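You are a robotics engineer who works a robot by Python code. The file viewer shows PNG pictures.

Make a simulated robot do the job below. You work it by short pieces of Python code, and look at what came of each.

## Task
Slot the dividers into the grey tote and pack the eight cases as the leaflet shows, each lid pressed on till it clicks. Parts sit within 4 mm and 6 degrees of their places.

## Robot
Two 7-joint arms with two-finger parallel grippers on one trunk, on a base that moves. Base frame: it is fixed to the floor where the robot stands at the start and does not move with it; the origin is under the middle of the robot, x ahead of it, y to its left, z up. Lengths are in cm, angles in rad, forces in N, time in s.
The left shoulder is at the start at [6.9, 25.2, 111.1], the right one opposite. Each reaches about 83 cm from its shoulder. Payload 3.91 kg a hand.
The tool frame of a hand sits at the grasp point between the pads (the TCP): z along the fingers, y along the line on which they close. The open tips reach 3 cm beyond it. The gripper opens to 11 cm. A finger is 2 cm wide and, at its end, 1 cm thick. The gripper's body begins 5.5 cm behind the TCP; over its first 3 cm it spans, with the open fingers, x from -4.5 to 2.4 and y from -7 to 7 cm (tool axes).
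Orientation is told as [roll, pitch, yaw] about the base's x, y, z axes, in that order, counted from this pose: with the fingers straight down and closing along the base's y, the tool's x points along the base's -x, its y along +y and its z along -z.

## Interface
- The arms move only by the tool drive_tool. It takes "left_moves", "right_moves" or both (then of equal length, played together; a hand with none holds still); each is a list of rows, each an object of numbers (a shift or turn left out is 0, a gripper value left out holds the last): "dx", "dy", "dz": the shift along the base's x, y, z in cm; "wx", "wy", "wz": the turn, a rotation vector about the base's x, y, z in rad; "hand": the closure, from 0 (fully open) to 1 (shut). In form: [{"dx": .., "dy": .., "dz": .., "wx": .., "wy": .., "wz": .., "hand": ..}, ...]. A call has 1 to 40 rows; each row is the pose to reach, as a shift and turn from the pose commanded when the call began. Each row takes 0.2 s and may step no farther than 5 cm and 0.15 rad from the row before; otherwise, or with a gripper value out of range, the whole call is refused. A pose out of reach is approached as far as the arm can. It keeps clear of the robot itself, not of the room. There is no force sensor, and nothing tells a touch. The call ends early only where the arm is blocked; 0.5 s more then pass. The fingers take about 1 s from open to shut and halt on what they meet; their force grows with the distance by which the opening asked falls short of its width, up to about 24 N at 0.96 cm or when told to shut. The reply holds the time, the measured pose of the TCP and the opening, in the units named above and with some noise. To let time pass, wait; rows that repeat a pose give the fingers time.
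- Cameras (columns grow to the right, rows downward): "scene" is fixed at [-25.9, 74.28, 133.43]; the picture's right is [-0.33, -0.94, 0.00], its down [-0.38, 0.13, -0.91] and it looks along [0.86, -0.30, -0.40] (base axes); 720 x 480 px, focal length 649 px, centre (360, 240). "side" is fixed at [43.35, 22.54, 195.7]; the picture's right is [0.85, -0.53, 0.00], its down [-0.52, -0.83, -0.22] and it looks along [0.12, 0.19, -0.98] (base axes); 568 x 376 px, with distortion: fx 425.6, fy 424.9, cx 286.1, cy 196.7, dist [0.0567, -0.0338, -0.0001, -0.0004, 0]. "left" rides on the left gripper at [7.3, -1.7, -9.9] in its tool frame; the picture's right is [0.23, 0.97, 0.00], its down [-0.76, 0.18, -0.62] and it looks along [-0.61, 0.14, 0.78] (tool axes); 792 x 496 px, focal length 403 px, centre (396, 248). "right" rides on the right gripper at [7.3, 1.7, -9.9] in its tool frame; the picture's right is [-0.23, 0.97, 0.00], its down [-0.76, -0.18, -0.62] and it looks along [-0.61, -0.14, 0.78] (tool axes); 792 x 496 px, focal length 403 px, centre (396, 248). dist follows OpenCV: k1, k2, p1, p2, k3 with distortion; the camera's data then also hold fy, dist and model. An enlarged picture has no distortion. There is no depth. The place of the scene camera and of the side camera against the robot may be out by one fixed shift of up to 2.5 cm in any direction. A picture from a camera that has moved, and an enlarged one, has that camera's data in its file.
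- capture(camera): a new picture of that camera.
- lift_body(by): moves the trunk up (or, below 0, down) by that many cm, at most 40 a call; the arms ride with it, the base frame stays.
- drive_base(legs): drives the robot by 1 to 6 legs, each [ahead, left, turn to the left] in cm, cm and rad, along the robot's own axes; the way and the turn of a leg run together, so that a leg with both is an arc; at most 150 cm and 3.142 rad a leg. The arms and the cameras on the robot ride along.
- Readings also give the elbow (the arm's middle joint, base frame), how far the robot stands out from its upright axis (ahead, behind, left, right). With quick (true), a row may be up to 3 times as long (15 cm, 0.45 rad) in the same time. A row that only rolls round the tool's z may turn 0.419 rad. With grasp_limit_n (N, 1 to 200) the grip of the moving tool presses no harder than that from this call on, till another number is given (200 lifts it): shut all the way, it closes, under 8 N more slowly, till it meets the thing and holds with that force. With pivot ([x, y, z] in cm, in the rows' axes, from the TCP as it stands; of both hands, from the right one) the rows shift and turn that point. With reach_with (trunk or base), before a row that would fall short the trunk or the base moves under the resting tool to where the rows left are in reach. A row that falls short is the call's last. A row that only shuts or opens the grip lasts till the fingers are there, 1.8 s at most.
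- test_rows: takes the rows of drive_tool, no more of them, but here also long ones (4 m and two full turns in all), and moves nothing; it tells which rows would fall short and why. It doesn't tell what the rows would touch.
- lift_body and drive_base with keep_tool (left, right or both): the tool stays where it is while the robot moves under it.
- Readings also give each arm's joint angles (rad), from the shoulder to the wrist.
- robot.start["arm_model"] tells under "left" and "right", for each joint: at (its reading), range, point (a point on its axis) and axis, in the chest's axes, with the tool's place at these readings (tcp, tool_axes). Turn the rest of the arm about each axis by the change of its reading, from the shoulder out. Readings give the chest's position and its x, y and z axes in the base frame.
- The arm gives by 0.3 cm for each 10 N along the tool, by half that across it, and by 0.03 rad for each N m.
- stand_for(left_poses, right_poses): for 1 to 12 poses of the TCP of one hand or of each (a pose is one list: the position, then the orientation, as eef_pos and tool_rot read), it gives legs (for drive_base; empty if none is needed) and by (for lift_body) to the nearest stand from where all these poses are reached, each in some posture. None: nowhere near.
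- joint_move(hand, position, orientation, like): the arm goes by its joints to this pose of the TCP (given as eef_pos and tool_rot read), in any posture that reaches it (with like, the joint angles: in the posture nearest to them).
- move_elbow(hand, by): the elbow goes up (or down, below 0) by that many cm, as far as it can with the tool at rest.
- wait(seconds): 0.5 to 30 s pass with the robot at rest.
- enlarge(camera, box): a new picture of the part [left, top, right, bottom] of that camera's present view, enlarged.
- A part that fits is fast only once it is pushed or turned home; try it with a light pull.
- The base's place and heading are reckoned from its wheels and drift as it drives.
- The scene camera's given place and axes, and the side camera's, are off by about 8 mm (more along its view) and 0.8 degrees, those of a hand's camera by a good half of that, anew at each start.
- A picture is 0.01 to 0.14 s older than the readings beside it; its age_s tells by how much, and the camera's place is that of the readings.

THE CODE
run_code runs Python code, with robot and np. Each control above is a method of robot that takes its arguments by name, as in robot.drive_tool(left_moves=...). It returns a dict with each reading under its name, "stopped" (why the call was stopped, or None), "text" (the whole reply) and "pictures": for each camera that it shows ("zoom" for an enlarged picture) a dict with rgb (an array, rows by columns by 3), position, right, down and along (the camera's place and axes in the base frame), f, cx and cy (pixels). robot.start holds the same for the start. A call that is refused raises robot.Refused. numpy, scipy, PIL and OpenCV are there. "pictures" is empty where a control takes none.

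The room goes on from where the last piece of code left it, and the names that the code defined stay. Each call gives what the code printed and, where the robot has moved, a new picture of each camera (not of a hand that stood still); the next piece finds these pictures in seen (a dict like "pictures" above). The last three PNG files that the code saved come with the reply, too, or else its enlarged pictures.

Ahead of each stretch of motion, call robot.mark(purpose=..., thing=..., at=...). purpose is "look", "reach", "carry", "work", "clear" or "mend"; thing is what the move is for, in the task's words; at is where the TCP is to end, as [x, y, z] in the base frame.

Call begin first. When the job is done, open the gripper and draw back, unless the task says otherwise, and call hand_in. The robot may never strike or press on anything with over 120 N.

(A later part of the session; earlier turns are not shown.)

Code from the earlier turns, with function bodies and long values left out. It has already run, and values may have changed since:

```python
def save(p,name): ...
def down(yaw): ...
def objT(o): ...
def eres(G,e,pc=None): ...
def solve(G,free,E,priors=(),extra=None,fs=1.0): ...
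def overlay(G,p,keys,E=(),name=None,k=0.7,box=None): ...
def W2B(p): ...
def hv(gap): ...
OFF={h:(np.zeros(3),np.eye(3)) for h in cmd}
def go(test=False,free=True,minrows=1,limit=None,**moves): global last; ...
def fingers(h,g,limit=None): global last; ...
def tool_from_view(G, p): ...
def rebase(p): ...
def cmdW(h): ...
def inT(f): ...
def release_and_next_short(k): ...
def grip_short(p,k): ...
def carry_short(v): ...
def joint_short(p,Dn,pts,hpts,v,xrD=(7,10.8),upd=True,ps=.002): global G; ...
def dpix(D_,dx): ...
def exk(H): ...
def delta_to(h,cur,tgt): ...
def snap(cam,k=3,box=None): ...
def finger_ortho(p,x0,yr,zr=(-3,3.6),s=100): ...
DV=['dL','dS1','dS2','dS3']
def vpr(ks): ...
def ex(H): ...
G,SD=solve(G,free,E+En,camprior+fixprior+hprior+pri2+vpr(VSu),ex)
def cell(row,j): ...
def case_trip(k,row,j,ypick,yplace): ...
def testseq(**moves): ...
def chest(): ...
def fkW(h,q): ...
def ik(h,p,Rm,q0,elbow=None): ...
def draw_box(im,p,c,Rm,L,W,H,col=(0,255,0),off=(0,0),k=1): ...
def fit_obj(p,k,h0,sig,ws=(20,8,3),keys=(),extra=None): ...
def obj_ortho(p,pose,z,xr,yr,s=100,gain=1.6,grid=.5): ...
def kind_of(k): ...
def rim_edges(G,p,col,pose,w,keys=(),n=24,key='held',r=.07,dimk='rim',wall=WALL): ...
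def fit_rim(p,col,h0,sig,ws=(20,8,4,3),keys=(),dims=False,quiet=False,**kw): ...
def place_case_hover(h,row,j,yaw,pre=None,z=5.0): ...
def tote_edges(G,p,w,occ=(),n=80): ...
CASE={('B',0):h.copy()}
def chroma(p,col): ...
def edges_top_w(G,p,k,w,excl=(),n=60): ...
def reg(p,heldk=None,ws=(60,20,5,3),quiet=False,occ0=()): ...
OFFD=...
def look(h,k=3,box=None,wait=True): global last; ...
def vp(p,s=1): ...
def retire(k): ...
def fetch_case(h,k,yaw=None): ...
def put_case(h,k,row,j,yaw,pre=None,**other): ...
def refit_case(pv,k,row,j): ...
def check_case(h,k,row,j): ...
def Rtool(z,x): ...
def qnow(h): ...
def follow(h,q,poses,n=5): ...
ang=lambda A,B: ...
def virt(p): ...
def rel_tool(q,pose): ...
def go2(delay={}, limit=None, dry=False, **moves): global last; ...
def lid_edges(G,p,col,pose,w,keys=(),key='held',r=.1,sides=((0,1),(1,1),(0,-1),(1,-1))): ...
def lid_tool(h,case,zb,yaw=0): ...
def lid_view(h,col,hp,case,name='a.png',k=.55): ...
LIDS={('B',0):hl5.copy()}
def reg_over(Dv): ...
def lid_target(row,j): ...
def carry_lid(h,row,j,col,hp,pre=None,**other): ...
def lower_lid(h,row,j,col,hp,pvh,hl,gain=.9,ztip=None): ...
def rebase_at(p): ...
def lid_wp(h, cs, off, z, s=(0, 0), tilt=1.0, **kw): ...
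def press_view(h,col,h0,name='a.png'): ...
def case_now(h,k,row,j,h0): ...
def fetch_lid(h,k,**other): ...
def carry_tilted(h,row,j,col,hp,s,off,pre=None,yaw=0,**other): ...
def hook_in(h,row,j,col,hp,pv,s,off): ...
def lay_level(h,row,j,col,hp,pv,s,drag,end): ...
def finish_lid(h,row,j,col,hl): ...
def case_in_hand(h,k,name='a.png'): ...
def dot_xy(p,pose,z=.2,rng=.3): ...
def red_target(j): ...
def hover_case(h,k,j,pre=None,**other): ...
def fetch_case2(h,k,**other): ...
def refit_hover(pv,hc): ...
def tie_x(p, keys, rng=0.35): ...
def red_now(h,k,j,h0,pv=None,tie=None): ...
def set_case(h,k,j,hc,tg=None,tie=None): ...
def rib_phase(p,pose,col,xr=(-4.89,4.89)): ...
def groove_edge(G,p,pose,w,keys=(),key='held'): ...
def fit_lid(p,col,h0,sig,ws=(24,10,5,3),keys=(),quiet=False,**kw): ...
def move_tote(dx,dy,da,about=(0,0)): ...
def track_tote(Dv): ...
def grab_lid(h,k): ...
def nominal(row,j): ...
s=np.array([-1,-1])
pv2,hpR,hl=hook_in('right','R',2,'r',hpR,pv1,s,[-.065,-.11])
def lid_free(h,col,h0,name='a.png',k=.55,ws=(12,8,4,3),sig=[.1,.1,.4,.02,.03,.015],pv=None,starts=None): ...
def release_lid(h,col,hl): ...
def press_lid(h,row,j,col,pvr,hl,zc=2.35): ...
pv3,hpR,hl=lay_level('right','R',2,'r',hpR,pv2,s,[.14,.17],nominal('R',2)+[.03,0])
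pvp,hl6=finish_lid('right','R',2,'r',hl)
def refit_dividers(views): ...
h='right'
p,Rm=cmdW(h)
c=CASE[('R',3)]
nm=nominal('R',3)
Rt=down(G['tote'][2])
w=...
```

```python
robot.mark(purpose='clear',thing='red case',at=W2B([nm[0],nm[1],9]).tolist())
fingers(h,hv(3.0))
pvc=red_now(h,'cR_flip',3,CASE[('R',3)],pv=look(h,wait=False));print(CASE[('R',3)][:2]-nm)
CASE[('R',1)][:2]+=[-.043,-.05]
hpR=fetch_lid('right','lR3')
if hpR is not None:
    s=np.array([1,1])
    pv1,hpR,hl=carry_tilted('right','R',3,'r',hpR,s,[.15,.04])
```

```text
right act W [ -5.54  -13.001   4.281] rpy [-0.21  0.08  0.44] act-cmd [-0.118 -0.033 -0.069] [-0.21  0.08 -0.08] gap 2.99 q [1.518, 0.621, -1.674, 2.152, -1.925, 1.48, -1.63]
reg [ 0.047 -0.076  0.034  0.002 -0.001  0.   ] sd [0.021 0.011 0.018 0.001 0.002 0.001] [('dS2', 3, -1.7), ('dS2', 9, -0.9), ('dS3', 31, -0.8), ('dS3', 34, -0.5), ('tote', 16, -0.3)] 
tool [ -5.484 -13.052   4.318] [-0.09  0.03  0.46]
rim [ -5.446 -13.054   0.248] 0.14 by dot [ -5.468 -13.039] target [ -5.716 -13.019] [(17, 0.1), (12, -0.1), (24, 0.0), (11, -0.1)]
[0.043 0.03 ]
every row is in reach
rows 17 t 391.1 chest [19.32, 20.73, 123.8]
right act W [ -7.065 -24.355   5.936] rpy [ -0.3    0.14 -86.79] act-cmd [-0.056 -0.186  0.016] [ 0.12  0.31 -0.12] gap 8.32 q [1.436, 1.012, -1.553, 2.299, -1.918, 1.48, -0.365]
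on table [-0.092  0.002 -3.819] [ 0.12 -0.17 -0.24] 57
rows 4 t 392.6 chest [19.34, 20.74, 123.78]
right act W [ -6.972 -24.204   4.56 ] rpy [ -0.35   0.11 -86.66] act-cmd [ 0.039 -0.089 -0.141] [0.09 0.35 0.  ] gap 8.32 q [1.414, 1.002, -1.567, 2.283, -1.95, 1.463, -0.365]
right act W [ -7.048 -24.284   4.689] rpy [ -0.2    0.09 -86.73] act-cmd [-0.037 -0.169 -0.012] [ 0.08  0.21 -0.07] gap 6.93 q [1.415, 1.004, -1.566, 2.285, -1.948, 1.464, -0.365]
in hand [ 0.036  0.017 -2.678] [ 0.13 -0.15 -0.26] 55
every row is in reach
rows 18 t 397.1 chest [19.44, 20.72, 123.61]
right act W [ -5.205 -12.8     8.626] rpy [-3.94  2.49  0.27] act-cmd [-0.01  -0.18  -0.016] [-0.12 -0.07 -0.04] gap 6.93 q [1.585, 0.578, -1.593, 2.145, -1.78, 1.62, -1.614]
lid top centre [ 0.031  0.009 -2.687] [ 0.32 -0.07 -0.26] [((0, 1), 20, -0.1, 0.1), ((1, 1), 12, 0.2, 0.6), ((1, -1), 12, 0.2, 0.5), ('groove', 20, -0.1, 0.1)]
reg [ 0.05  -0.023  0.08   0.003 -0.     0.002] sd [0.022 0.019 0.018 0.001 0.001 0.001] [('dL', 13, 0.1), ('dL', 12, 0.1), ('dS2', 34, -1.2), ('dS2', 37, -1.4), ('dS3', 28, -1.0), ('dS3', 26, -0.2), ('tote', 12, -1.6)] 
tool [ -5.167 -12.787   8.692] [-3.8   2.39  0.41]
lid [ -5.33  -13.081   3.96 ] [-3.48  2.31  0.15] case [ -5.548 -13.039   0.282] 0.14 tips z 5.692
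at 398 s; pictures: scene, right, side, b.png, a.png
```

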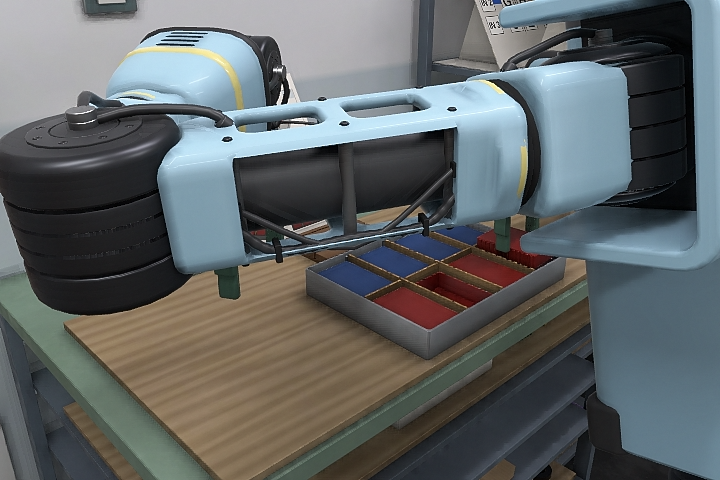

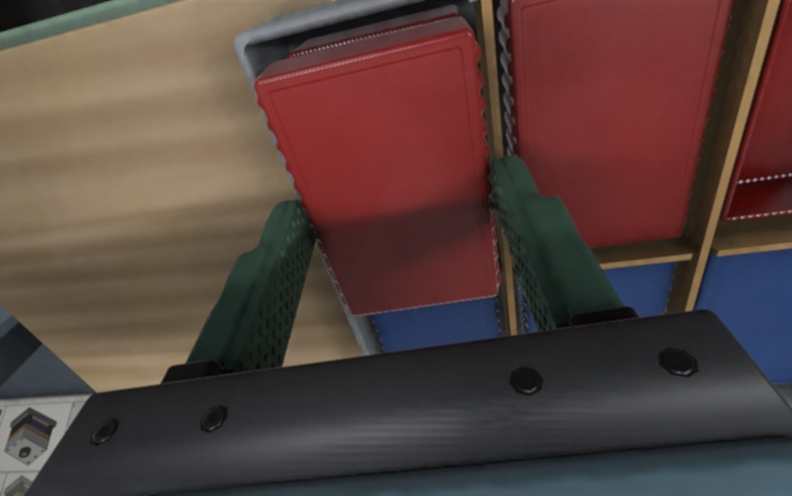

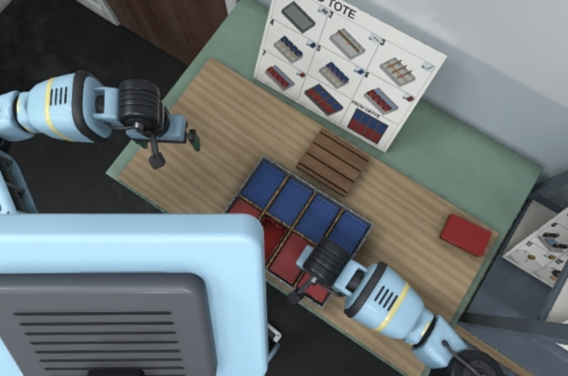

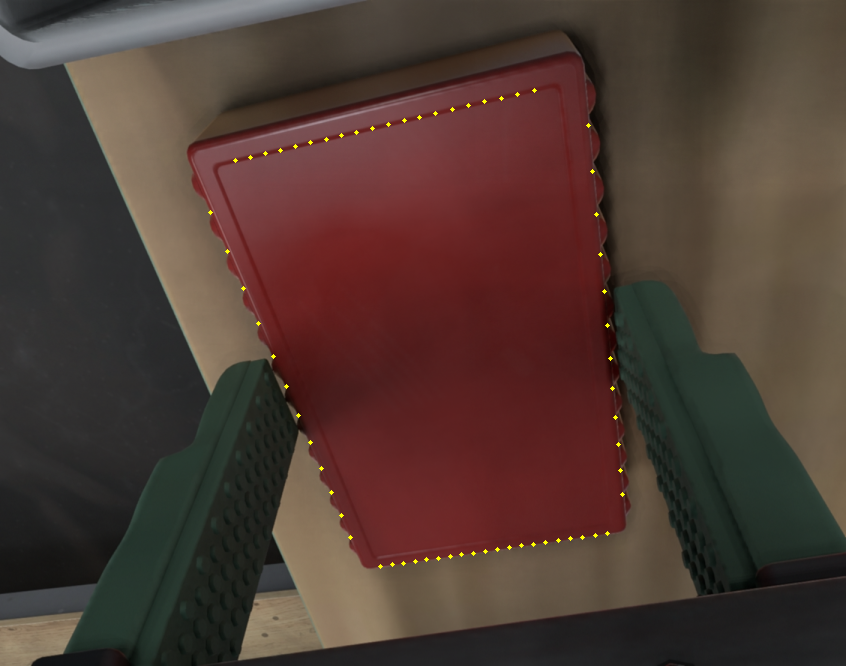

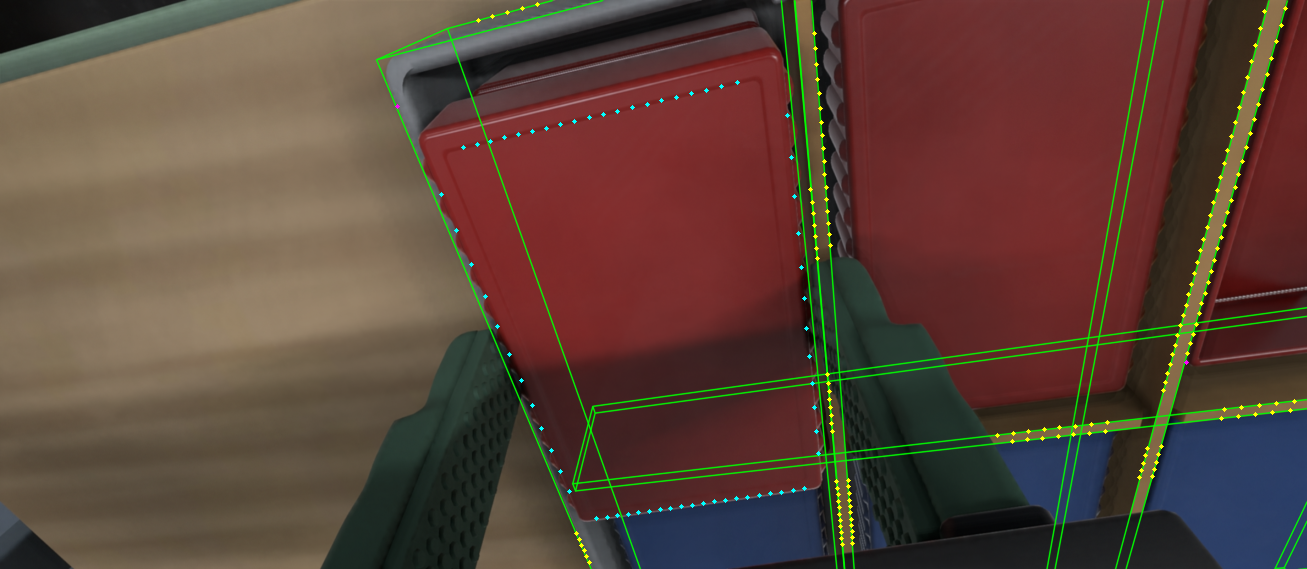

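```python
import inspect
pv2,hpR,hl=hook_in('right','R',3,'r',hpR,pv1,s,[.10,.11])
print(hpR,hl)
```

```text
rows 5 t 398.7 chest [19.45, 20.71, 123.61]
right act W [ -5.288 -12.647   8.062] rpy [-4.27  2.64  0.3 ] act-cmd [ 0.017 -0.197  0.112] [-0.23 -0.01  0.09] gap 6.93 q [1.573, 0.567, -1.606, 2.136, -1.792, 1.618, -1.611]
lid top centre [ 0.019  0.006 -2.658] [ 0.42  0.14 -0.21] [((0, 1), 20, -0.1, 0.1), ((1, 1), 12, 0.2, 0.7), ((1, -1), 11, 0.8, 0.9), ('groove', 20, -0.0, 0.1)]
reg [-0.007 -0.018 -0.118  0.004  0.001  0.001] sd [0.02  0.016 0.009 0.001 0.001 0.001] [('dL', 11, -0.1), ('dL', 11, 0.2), ('dS2', 31, -1.1), ('dS2', 34, -1.5), ('dS3', 26, -1.0), ('dS3', 7, -0.2), ('tote', 45, -0.3)] 
tool [ -5.313 -12.612   7.925] [-4.02  2.71  0.37]
lid [ -5.519 -12.922   3.226] [-3.61  2.84  0.15] case [ -5.548 -13.039   0.282] 0.14 tips z 4.925
[ 0.014  0.021 -4.714  0.007  0.002 -0.004] [ -5.519 -12.922   3.226  -0.063   0.049   0.003]
at 399 s; pictures: scene, right, side, a.png
```

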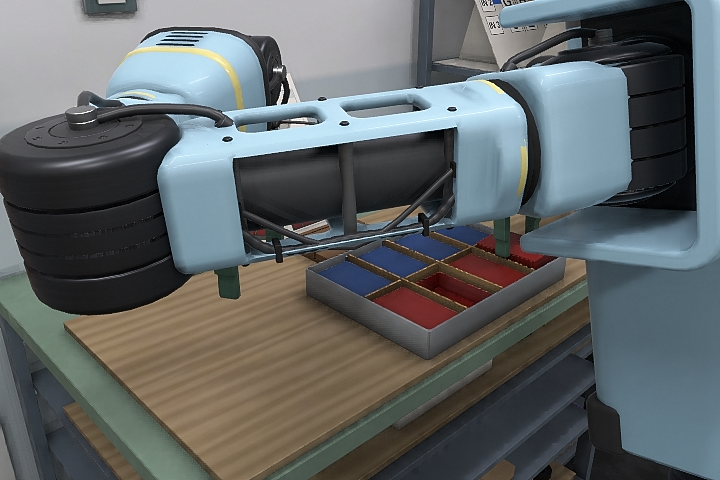

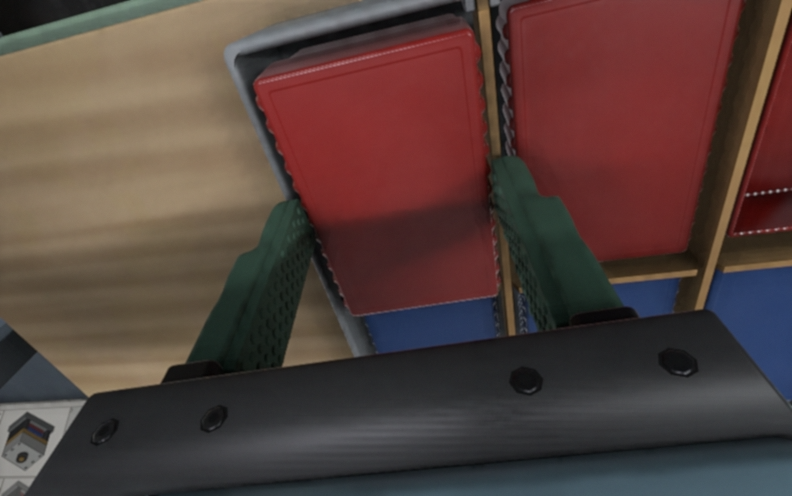

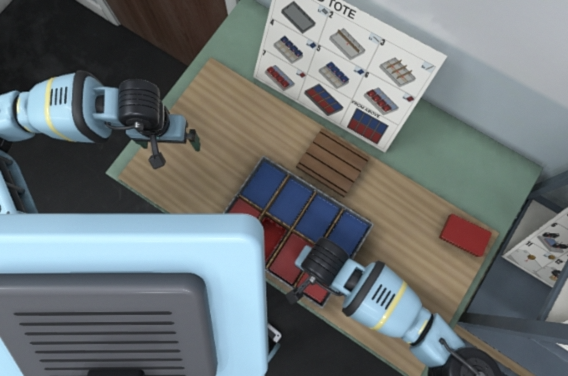

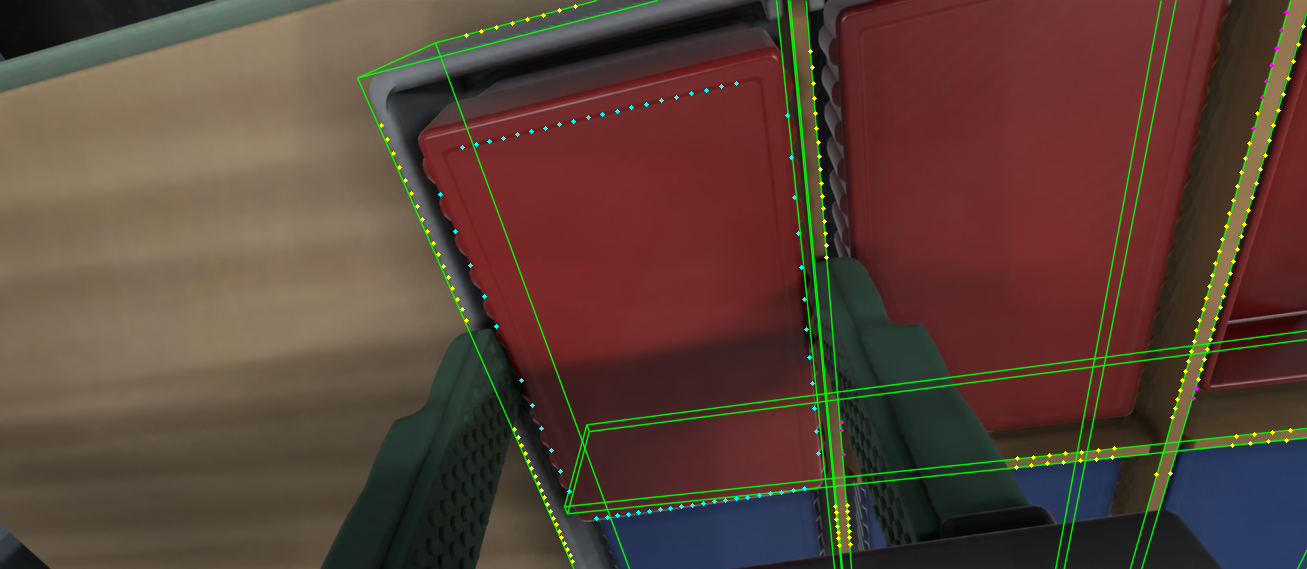

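```python
pv3,hpR,hl=lay_level('right','R',3,'r',hpR,pv2,s,[-.11,-.16],nominal('R',3))
print(hpR,hl,nominal('R',3))
```

```text
rows 9 t 401.1 chest [19.44, 20.71, 123.61]
right act W [ -5.591 -12.994   7.491] rpy [-0.56 -0.31  0.28] act-cmd [-0.063 -0.1   -0.008] [-0.12 -0.12  0.07] gap 6.93 q [1.548, 0.625, -1.604, 2.196, -1.868, 1.555, -1.607]
lid top centre [ 0.019  0.008 -2.652] [ 0.39  0.1  -0.17] [((0, 1), 20, -0.1, 0.1), ((1, 1), 10, 0.2, 0.7), ((1, -1), 12, 0.5, 0.8), ('groove', 20, -0.1, 0.1)]
reg [ 0.012 -0.053 -0.047  0.002  0.001  0.001] sd [0.018 0.013 0.01  0.001 0.001 0.   ] [('dL', 13, -0.1), ('dL', 12, 0.2), ('dS2', 30, -1.4), ('dS2', 36, -1.2), ('dS3', 22, -1.4), ('dS3', 30, -0.1), ('tote', 43, -0.1)] 
tool [ -5.584 -13.019   7.435] [-0.43 -0.28  0.32]
lid [ -5.546 -13.031   2.727] [-0.03 -0.17  0.15] case [ -5.548 -13.039   0.282] 0.14 tips z 4.435
[ 0.015  0.022 -4.708  0.007  0.002 -0.003] [ -5.546 -13.031   2.727  -0.001  -0.003   0.003] [ -5.511 -13.069]
at 402 s; pictures: scene, right, side, a.png
```

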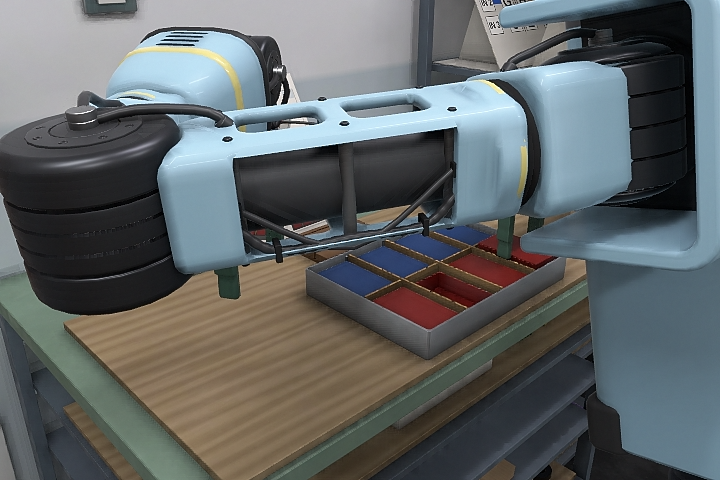

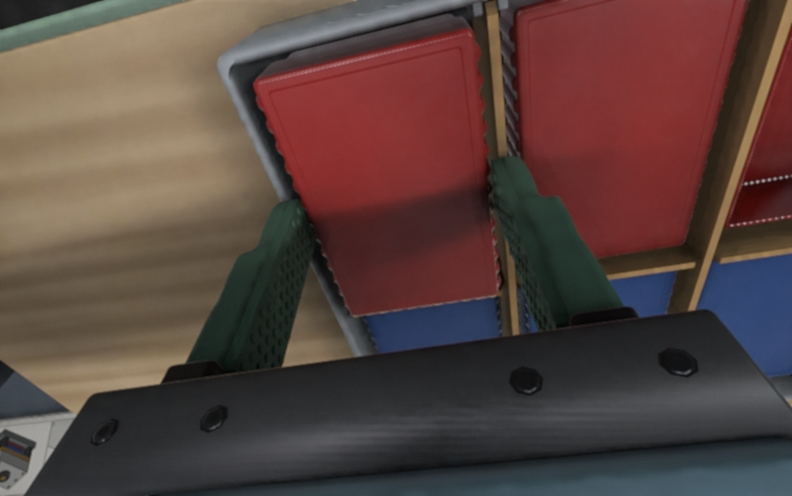

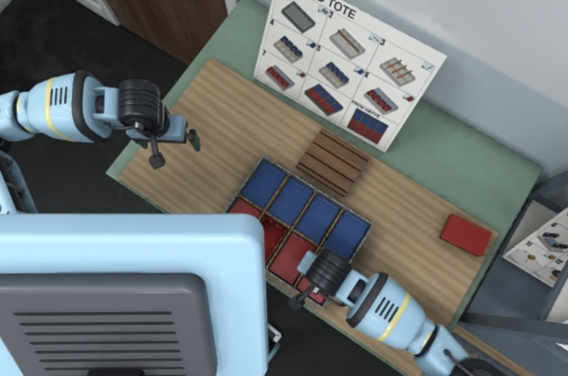

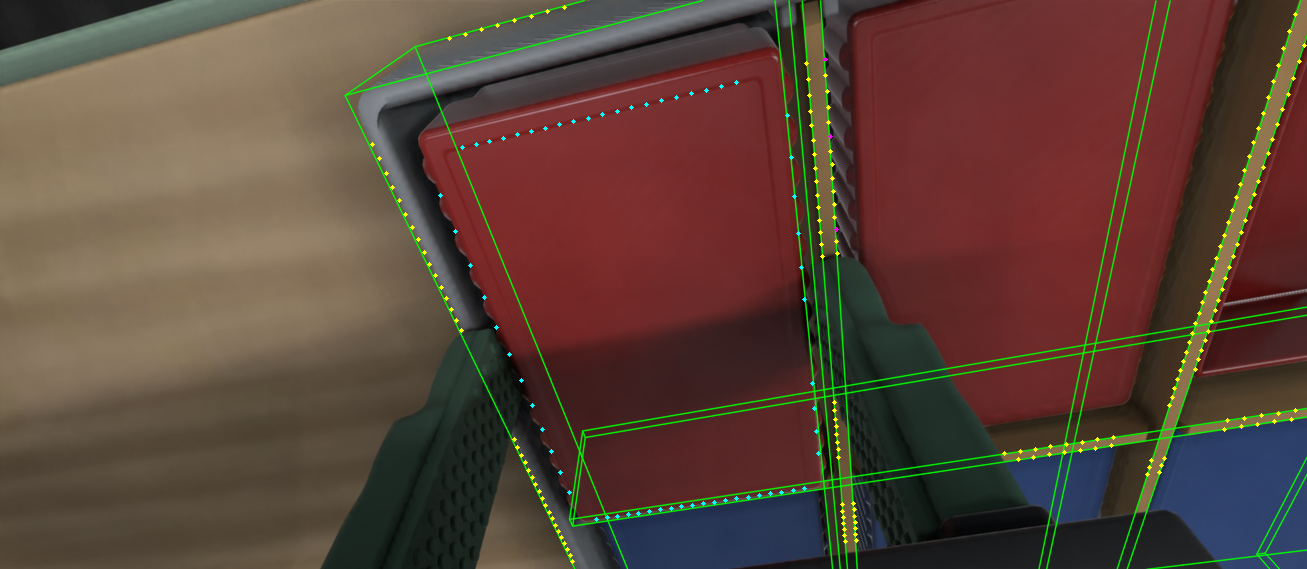

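```python
pvp,hl6=finish_lid('right','R',3,'r',hl)
print(hl6)
```

```text
right act W [ -5.602 -12.996   7.503] rpy [-0.54 -0.33  0.28] act-cmd [-0.074 -0.102  0.004] [-0.11 -0.14  0.08] gap 7.56 q [1.548, 0.625, -1.604, 2.196, -1.868, 1.555, -1.607]
reg [ 0.025 -0.033 -0.049  0.001  0.     0.001] sd [0.018 0.011 0.01  0.001 0.001 0.   ] [('dL', 27, -0.4), ('dL', 27, 0.9), ('dS2', 30, -1.2), ('dS2', 36, -1.3), ('dS3', 25, -1.7), ('dS3', 38, 0.2), ('tote', 46, -0.6)] 
tool [ -5.579 -13.013   7.449] [-0.49 -0.3   0.34]
lid top centre [ -5.535 -13.061   3.673] [ 0.32  2.19 -1.34] [(20, -0.1), (10, 0.0), (12, 0.2), (20, -0.1)] score 51
rows 11 t 404.5 chest [19.15, 20.72, 123.69]
right act W [ -5.624 -12.863   6.428] rpy [-0.08 -0.24  0.24] act-cmd [-0.11   0.079  1.028] [-0.14 -0.35 -0.15] gap 3.54 q [1.536, 0.628, -1.634, 2.178, -1.888, 1.518, -1.618]
reg [-0.001 -0.175 -0.044  0.    -0.002  0.001] sd [0.02  0.01  0.011 0.001 0.001 0.001] [('dL', 32, 0.1), ('dL', 33, 0.4), ('dS2', 20, -1.1), ('dS2', 27, -1.1), ('dS3', 29, -1.1), ('dS3', 23, -0.2), ('tote', 30, -0.5)] 
tool [ -5.599 -13.004   6.395] [-0.05 -0.34  0.33]
lid top centre [ -5.562 -13.02    3.372] [ 0.13 -0.17 -1.4 ] [(16, 0.0), (7, 0.0), (6, -0.1), (20, 0.0)] score 47
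tips z 3.395 cmd 2.350 force ~35 N
off nominal [-0.045  0.054]
[ -5.556 -13.015   1.316   0.002  -0.003  -0.024]
at 405 s; pictures: scene, right, side, a.png
```

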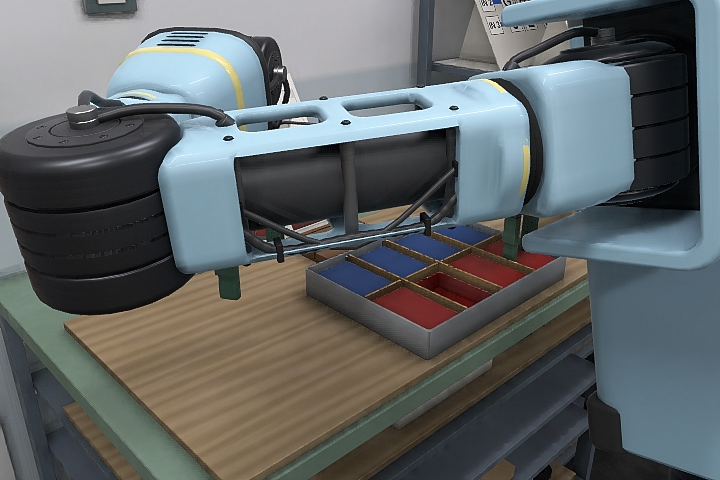

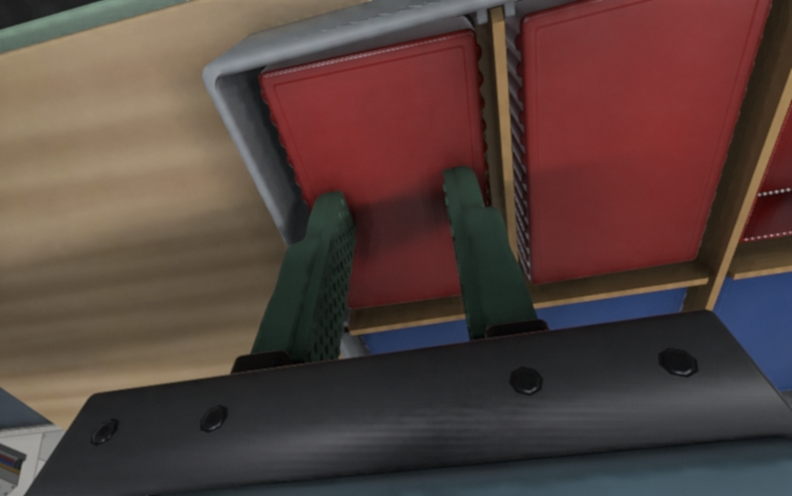

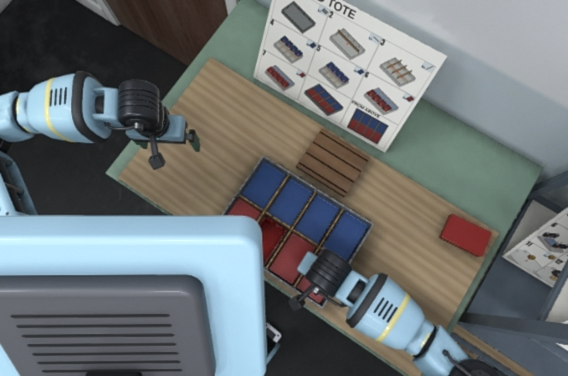

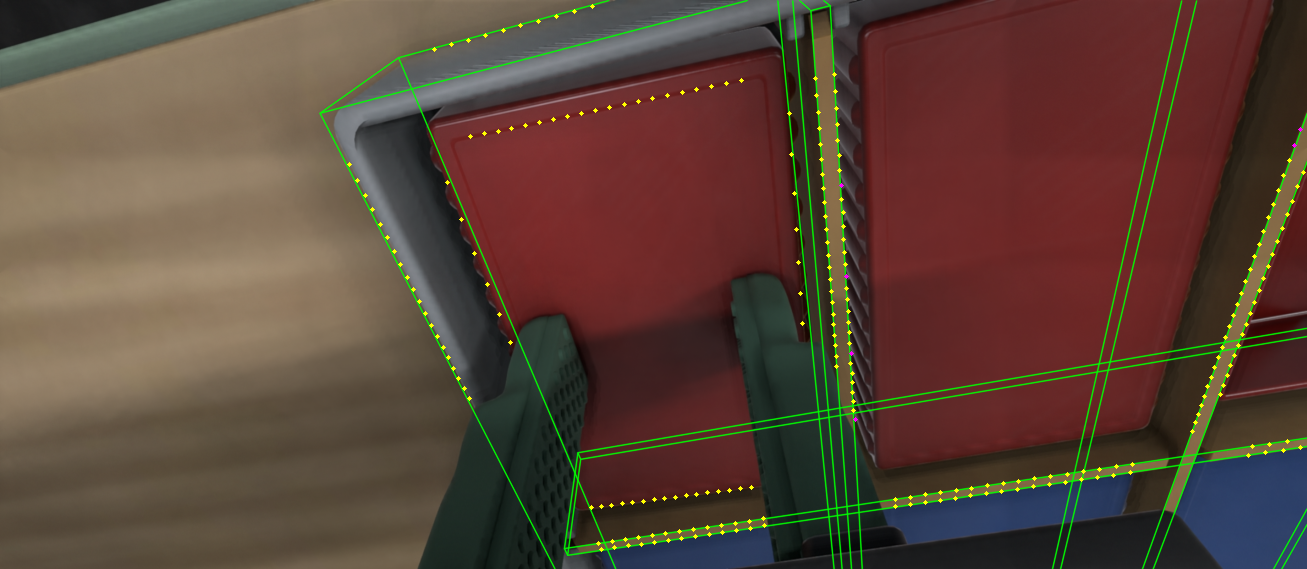

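```python
hpR=fetch_lid('right','lR1')
print(hpR)
```

```text
every row is in reach
rows 16 t 408.6 chest [19.34, 20.76, 123.6]
right act W [ 23.27  -37.8     5.876] rpy [ -0.21   0.04 -83.89] act-cmd [ 0.017 -0.211 -0.044] [0.02 0.22 0.17] gap 8.31 q [1.588, 0.499, -1.431, 0.703, -1.723, 1.438, -1.515]
on table [ 0.043 -0.031 -3.857] [ 0.07 -0.06 -0.11] 60
rows 4 t 410.3 chest [19.34, 20.75, 123.6]
right act W [ 23.136 -37.628   4.69 ] rpy [ -0.21  -0.07 -84.01] act-cmd [-0.096 -0.011  0.027] [-0.09  0.2   0.05] gap 8.31 q [1.571, 0.489, -1.433, 0.686, -1.724, 1.419, -1.522]
right act W [ 23.141 -37.619   4.67 ] rpy [ -0.2   -0.07 -84.01] act-cmd [-0.091 -0.002  0.007] [-0.09  0.19  0.05] gap 6.93 q [1.571, 0.49, -1.433, 0.688, -1.724, 1.419, -1.522]
in hand [ 0.127  0.012 -2.682] [ 0.1  -0.01 -0.08] 60
[ 0.127  0.012 -4.738  0.002 -0.    -0.001]
at 411 s; pictures: scene, right, side, b.png
```

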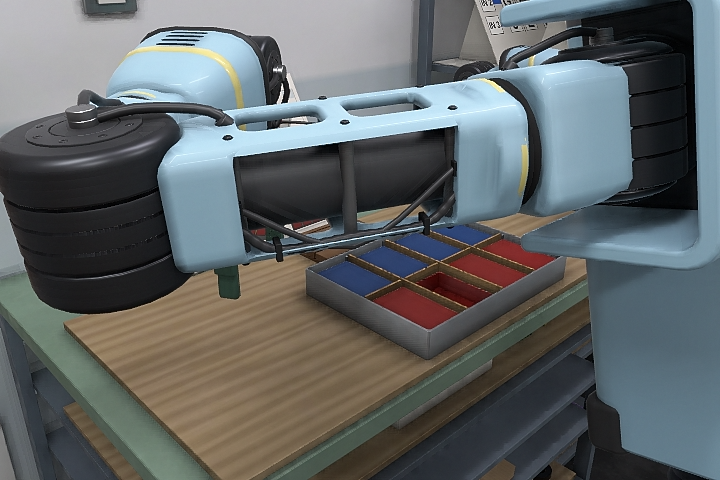

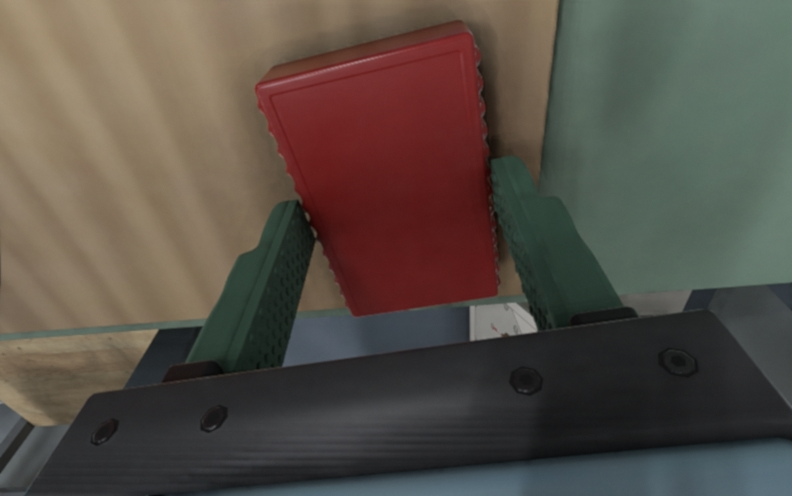

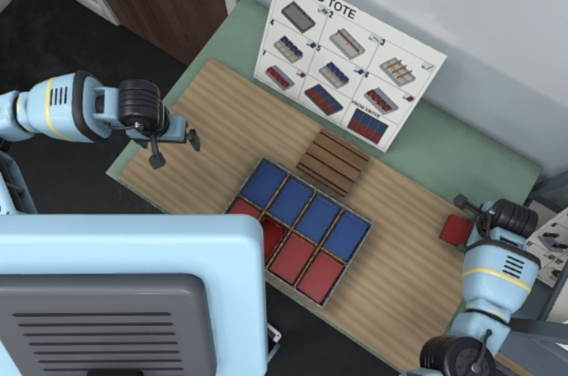

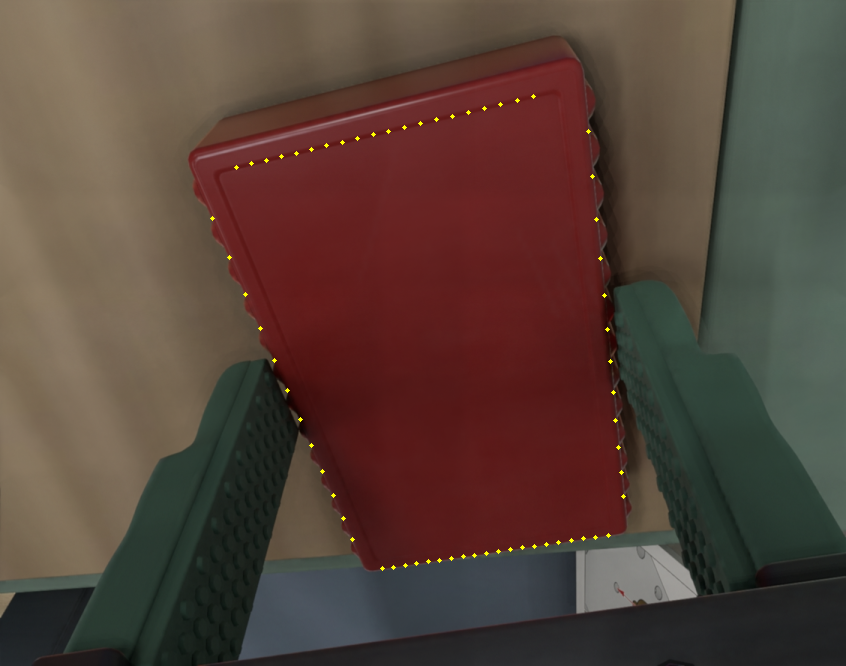

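```python
s=np.array([1,1])
print(lid_target('R',1),nominal('R',1))
res=carry_tilted('right','R',1,'r',hpR,s,[.0,.06])
if res is not None:
    pv1,hpR,hl=res
    print(hpR,hl)
```

```text
[-5.621  3.157  0.282  0.     0.     0.01 ] [-5.658  3.101]
every row is in reach
rows 19 t 415.2 chest [19.45, 20.79, 123.59]
right act W [-5.631  3.518  8.778] rpy [-3.98  2.41  0.4 ] act-cmd [-0.109 -0.081  0.128] [-0.18 -0.   -0.19] gap 6.93 q [1.595, 0.073, -1.611, 1.801, -1.749, 1.63, -1.456]
lid top centre [ 0.12   0.009 -2.676] [ 0.3   0.14 -0.03] [((0, 1), 20, -0.1, 0.1), ((1, 1), 12, 0.3, 0.7), ((1, -1), 12, 0.1, 0.7), ('groove', 20, -0.0, 0.1)]
reg [-0.094 -0.077 -0.013  0.003  0.002  0.003] sd [0.017 0.012 0.008 0.    0.001 0.   ] [('dL', 26, 0.0), ('dL', 27, 0.1), ('dS1', 26, -2.4), ('dS1', 9, 0.7), ('dS2', 7, 0.2), ('dS2', 6, -1.3), ('dS3', 37, -0.6), ('dS3', 36, -1.4), ('tote', 114, 0.3)] 
tool [-5.729  3.471  8.755] [-3.86  2.45  0.55]
lid [-5.813  3.171  4.031] [-3.56  2.58  0.5 ] case [-5.621  3.157  0.282] 0.59 tips z 5.755
[ 0.115  0.019 -4.732  0.005  0.002 -0.001] [-5.813  3.171  4.031 -0.062  0.045  0.009]
at 416 s; pictures: scene, right, side, a.png
```

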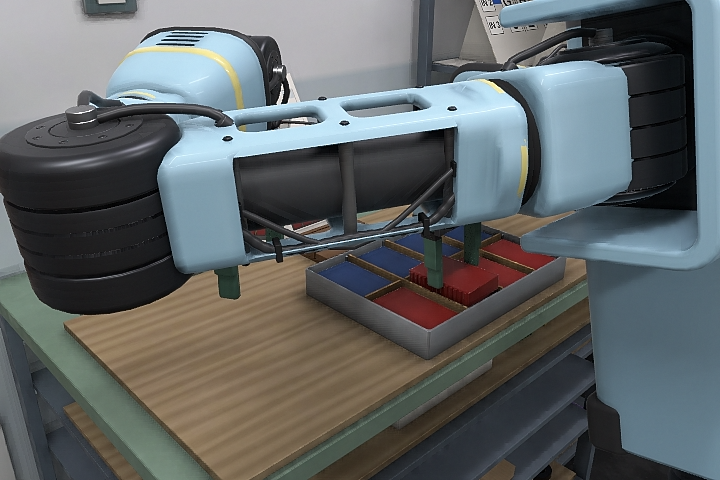

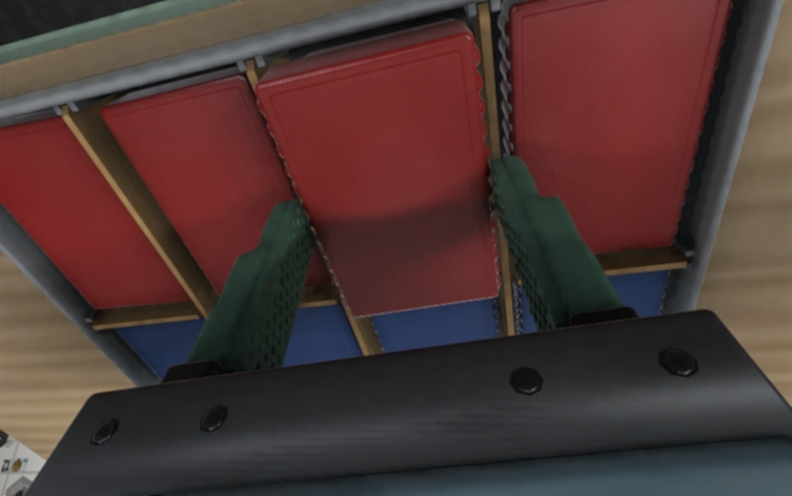

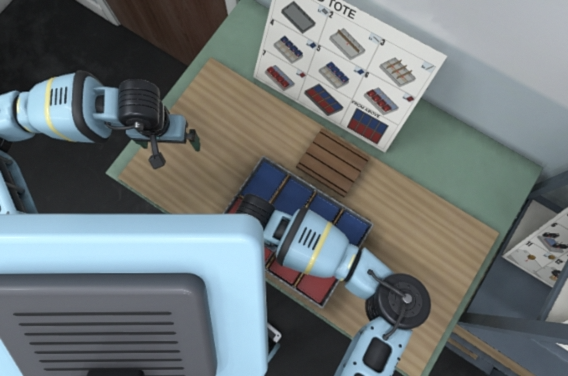

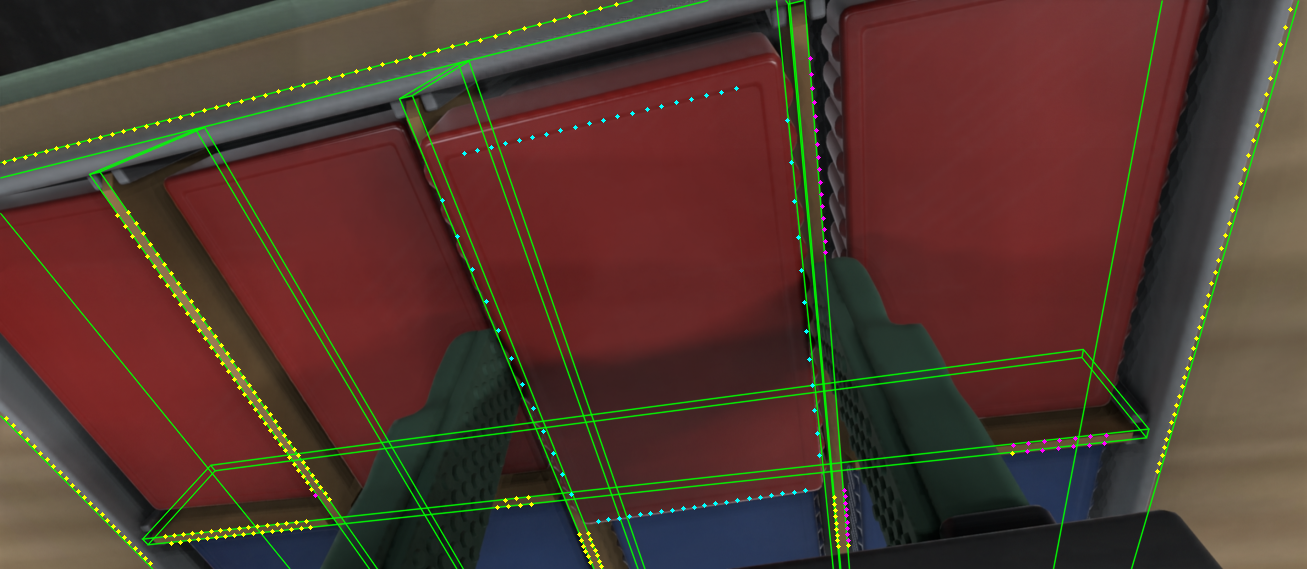

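```python
pv2,hpR,hl=hook_in('right','R',1,'r',hpR,pv1,s,[.10,.11])
print(hpR,hl)
```

```text
rows 6 t 417.2 chest [19.44, 20.8, 123.6]
right act W [-5.368  3.675  7.876] rpy [-4.1   2.39  0.49] act-cmd [-0.122 -0.031 -0.012] [-0.17  0.16 -0.11] gap 6.93 q [1.585, 0.07, -1.623, 1.782, -1.763, 1.618, -1.468]
lid top centre [ 0.107  0.006 -2.641] [0.43 0.39 0.04] [((0, 1), 20, -0.1, 0.2), ((1, 1), 12, 0.5, 0.8), ((1, -1), 12, 0.8, 1.2), ('groove', 20, -0.0, 0.2)]
reg [ 0.003 -0.061  0.048  0.002  0.001 -0.   ] sd [0.017 0.011 0.008 0.    0.001 0.   ] [('dL', 26, 0.7), ('dL', 26, -0.5), ('dS1', 7, 3.0), ('dS2', 9, -1.4), ('dS2', 33, -0.9), ('dS3', 37, -1.7), ('dS3', 36, -0.3), ('tote', 96, -0.3)] 
tool [-5.387  3.612  7.91 ] [-4.01  2.46  0.49]
lid [-5.493  3.304  3.223] [-3.58  2.86  0.51] case [-5.621  3.157  0.282] 0.59 tips z 4.91
[ 0.093  0.021 -4.697  0.007  0.007  0.001] [-5.493  3.304  3.223 -0.063  0.05   0.009]
at 418 s; pictures: scene, right, side, a.png
```

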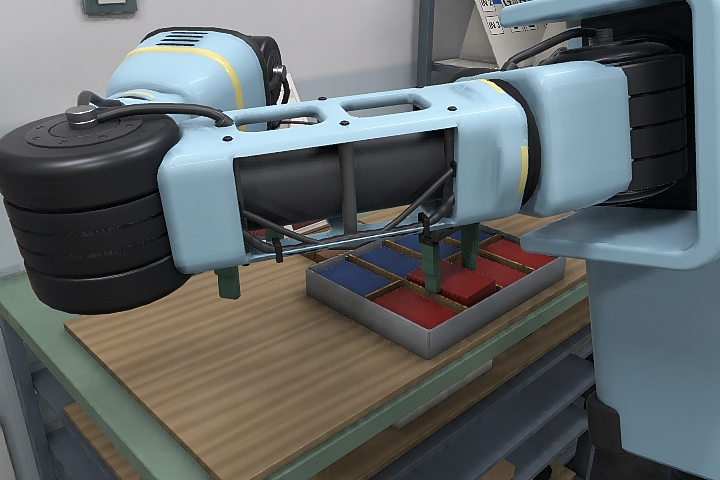

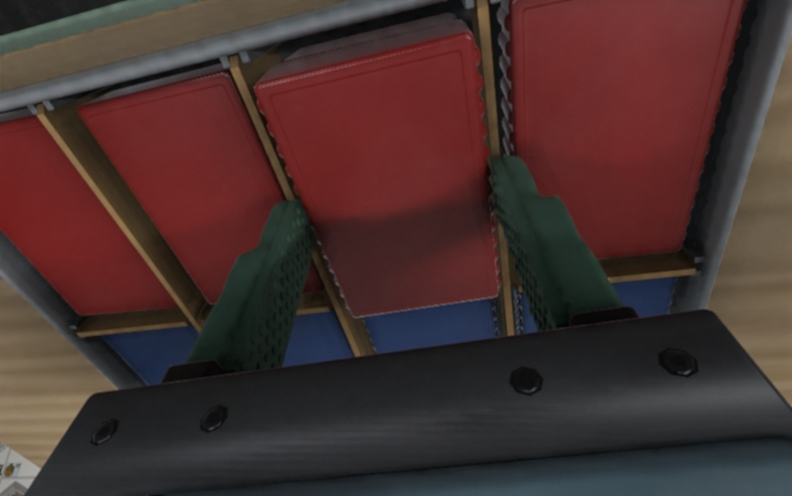

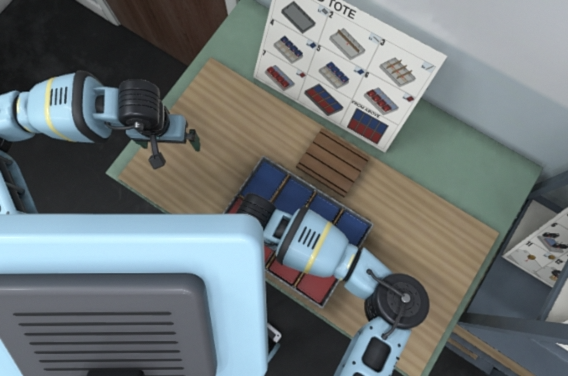

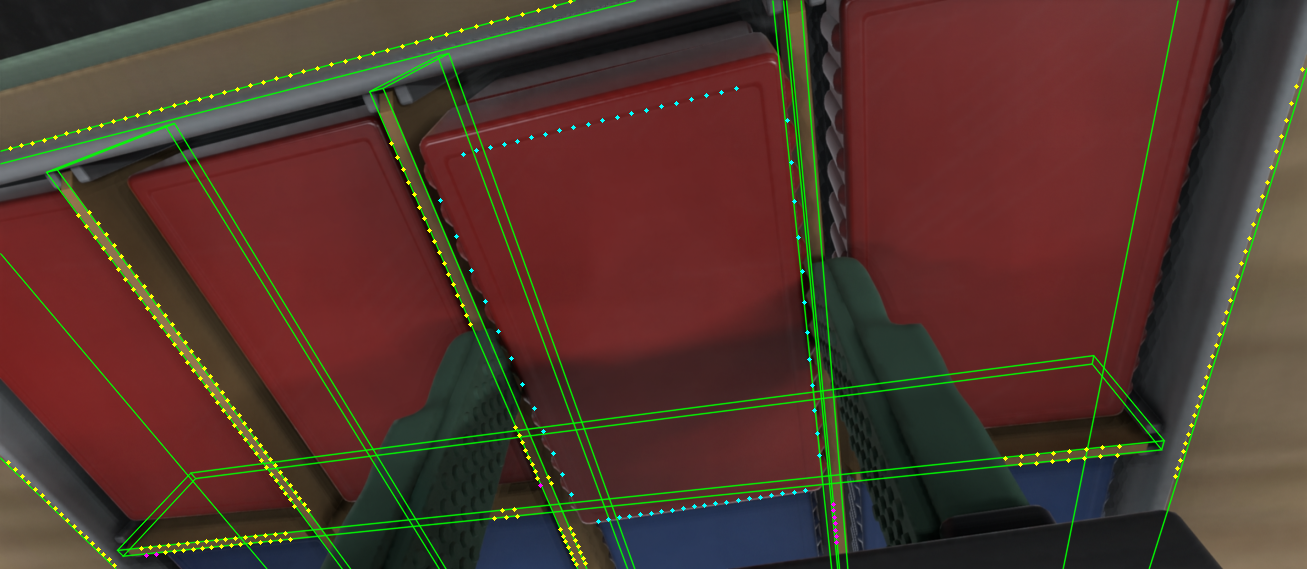

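```python
pv3,hpR,hl=lay_level('right','R',1,'r',hpR,pv2,s,[-.10,-.17],nominal('R',1)+[.03,0])
print(hpR,hl,nominal('R',1))
```

```text
rows 10 t 420.0 chest [19.45, 20.77, 123.59]
right act W [-5.706  3.044  7.591] rpy [-0.45 -0.1   0.46] act-cmd [-0.094 -0.163  0.237] [-0.1   0.52 -0.2 ] gap 6.93 q [1.574, 0.12, -1.63, 1.862, -1.831, 1.566, -1.436]
lid top centre [ 0.13   0.044 -2.488] [2.06 2.78 0.71] [((1, 1), 9, -0.3, 1.2), ((1, -1), 11, 0.2, 0.9), ('groove', 20, -0.1, 0.4)]
reg [-0.001 -0.095 -0.037  0.003 -0.     0.003] sd [0.016 0.009 0.009 0.    0.001 0.   ] [('dL', 17, 0.6), ('dL', 13, -1.5), ('dS1', 22, -1.6), ('dS1', 31, 0.7), ('dS2', 8, 0.4), ('dS2', 15, -1.4), ('dS3', 37, -0.9), ('dS3', 35, -1.0), ('tote', 81, 0.5)] 
tool [-5.682  3.003  7.553] [-0.26 -0.15  0.59]
lid [-5.642  3.1    3.013] [1.8  2.63 1.29] case [-5.621  3.157  0.282] 0.59 tips z 4.553
[ 0.03   0.116 -4.54   0.036  0.048  0.012] [-5.642  3.1    3.013  0.031  0.046  0.022] [-5.658  3.101]
at 421 s; pictures: scene, right, side, a.png
```

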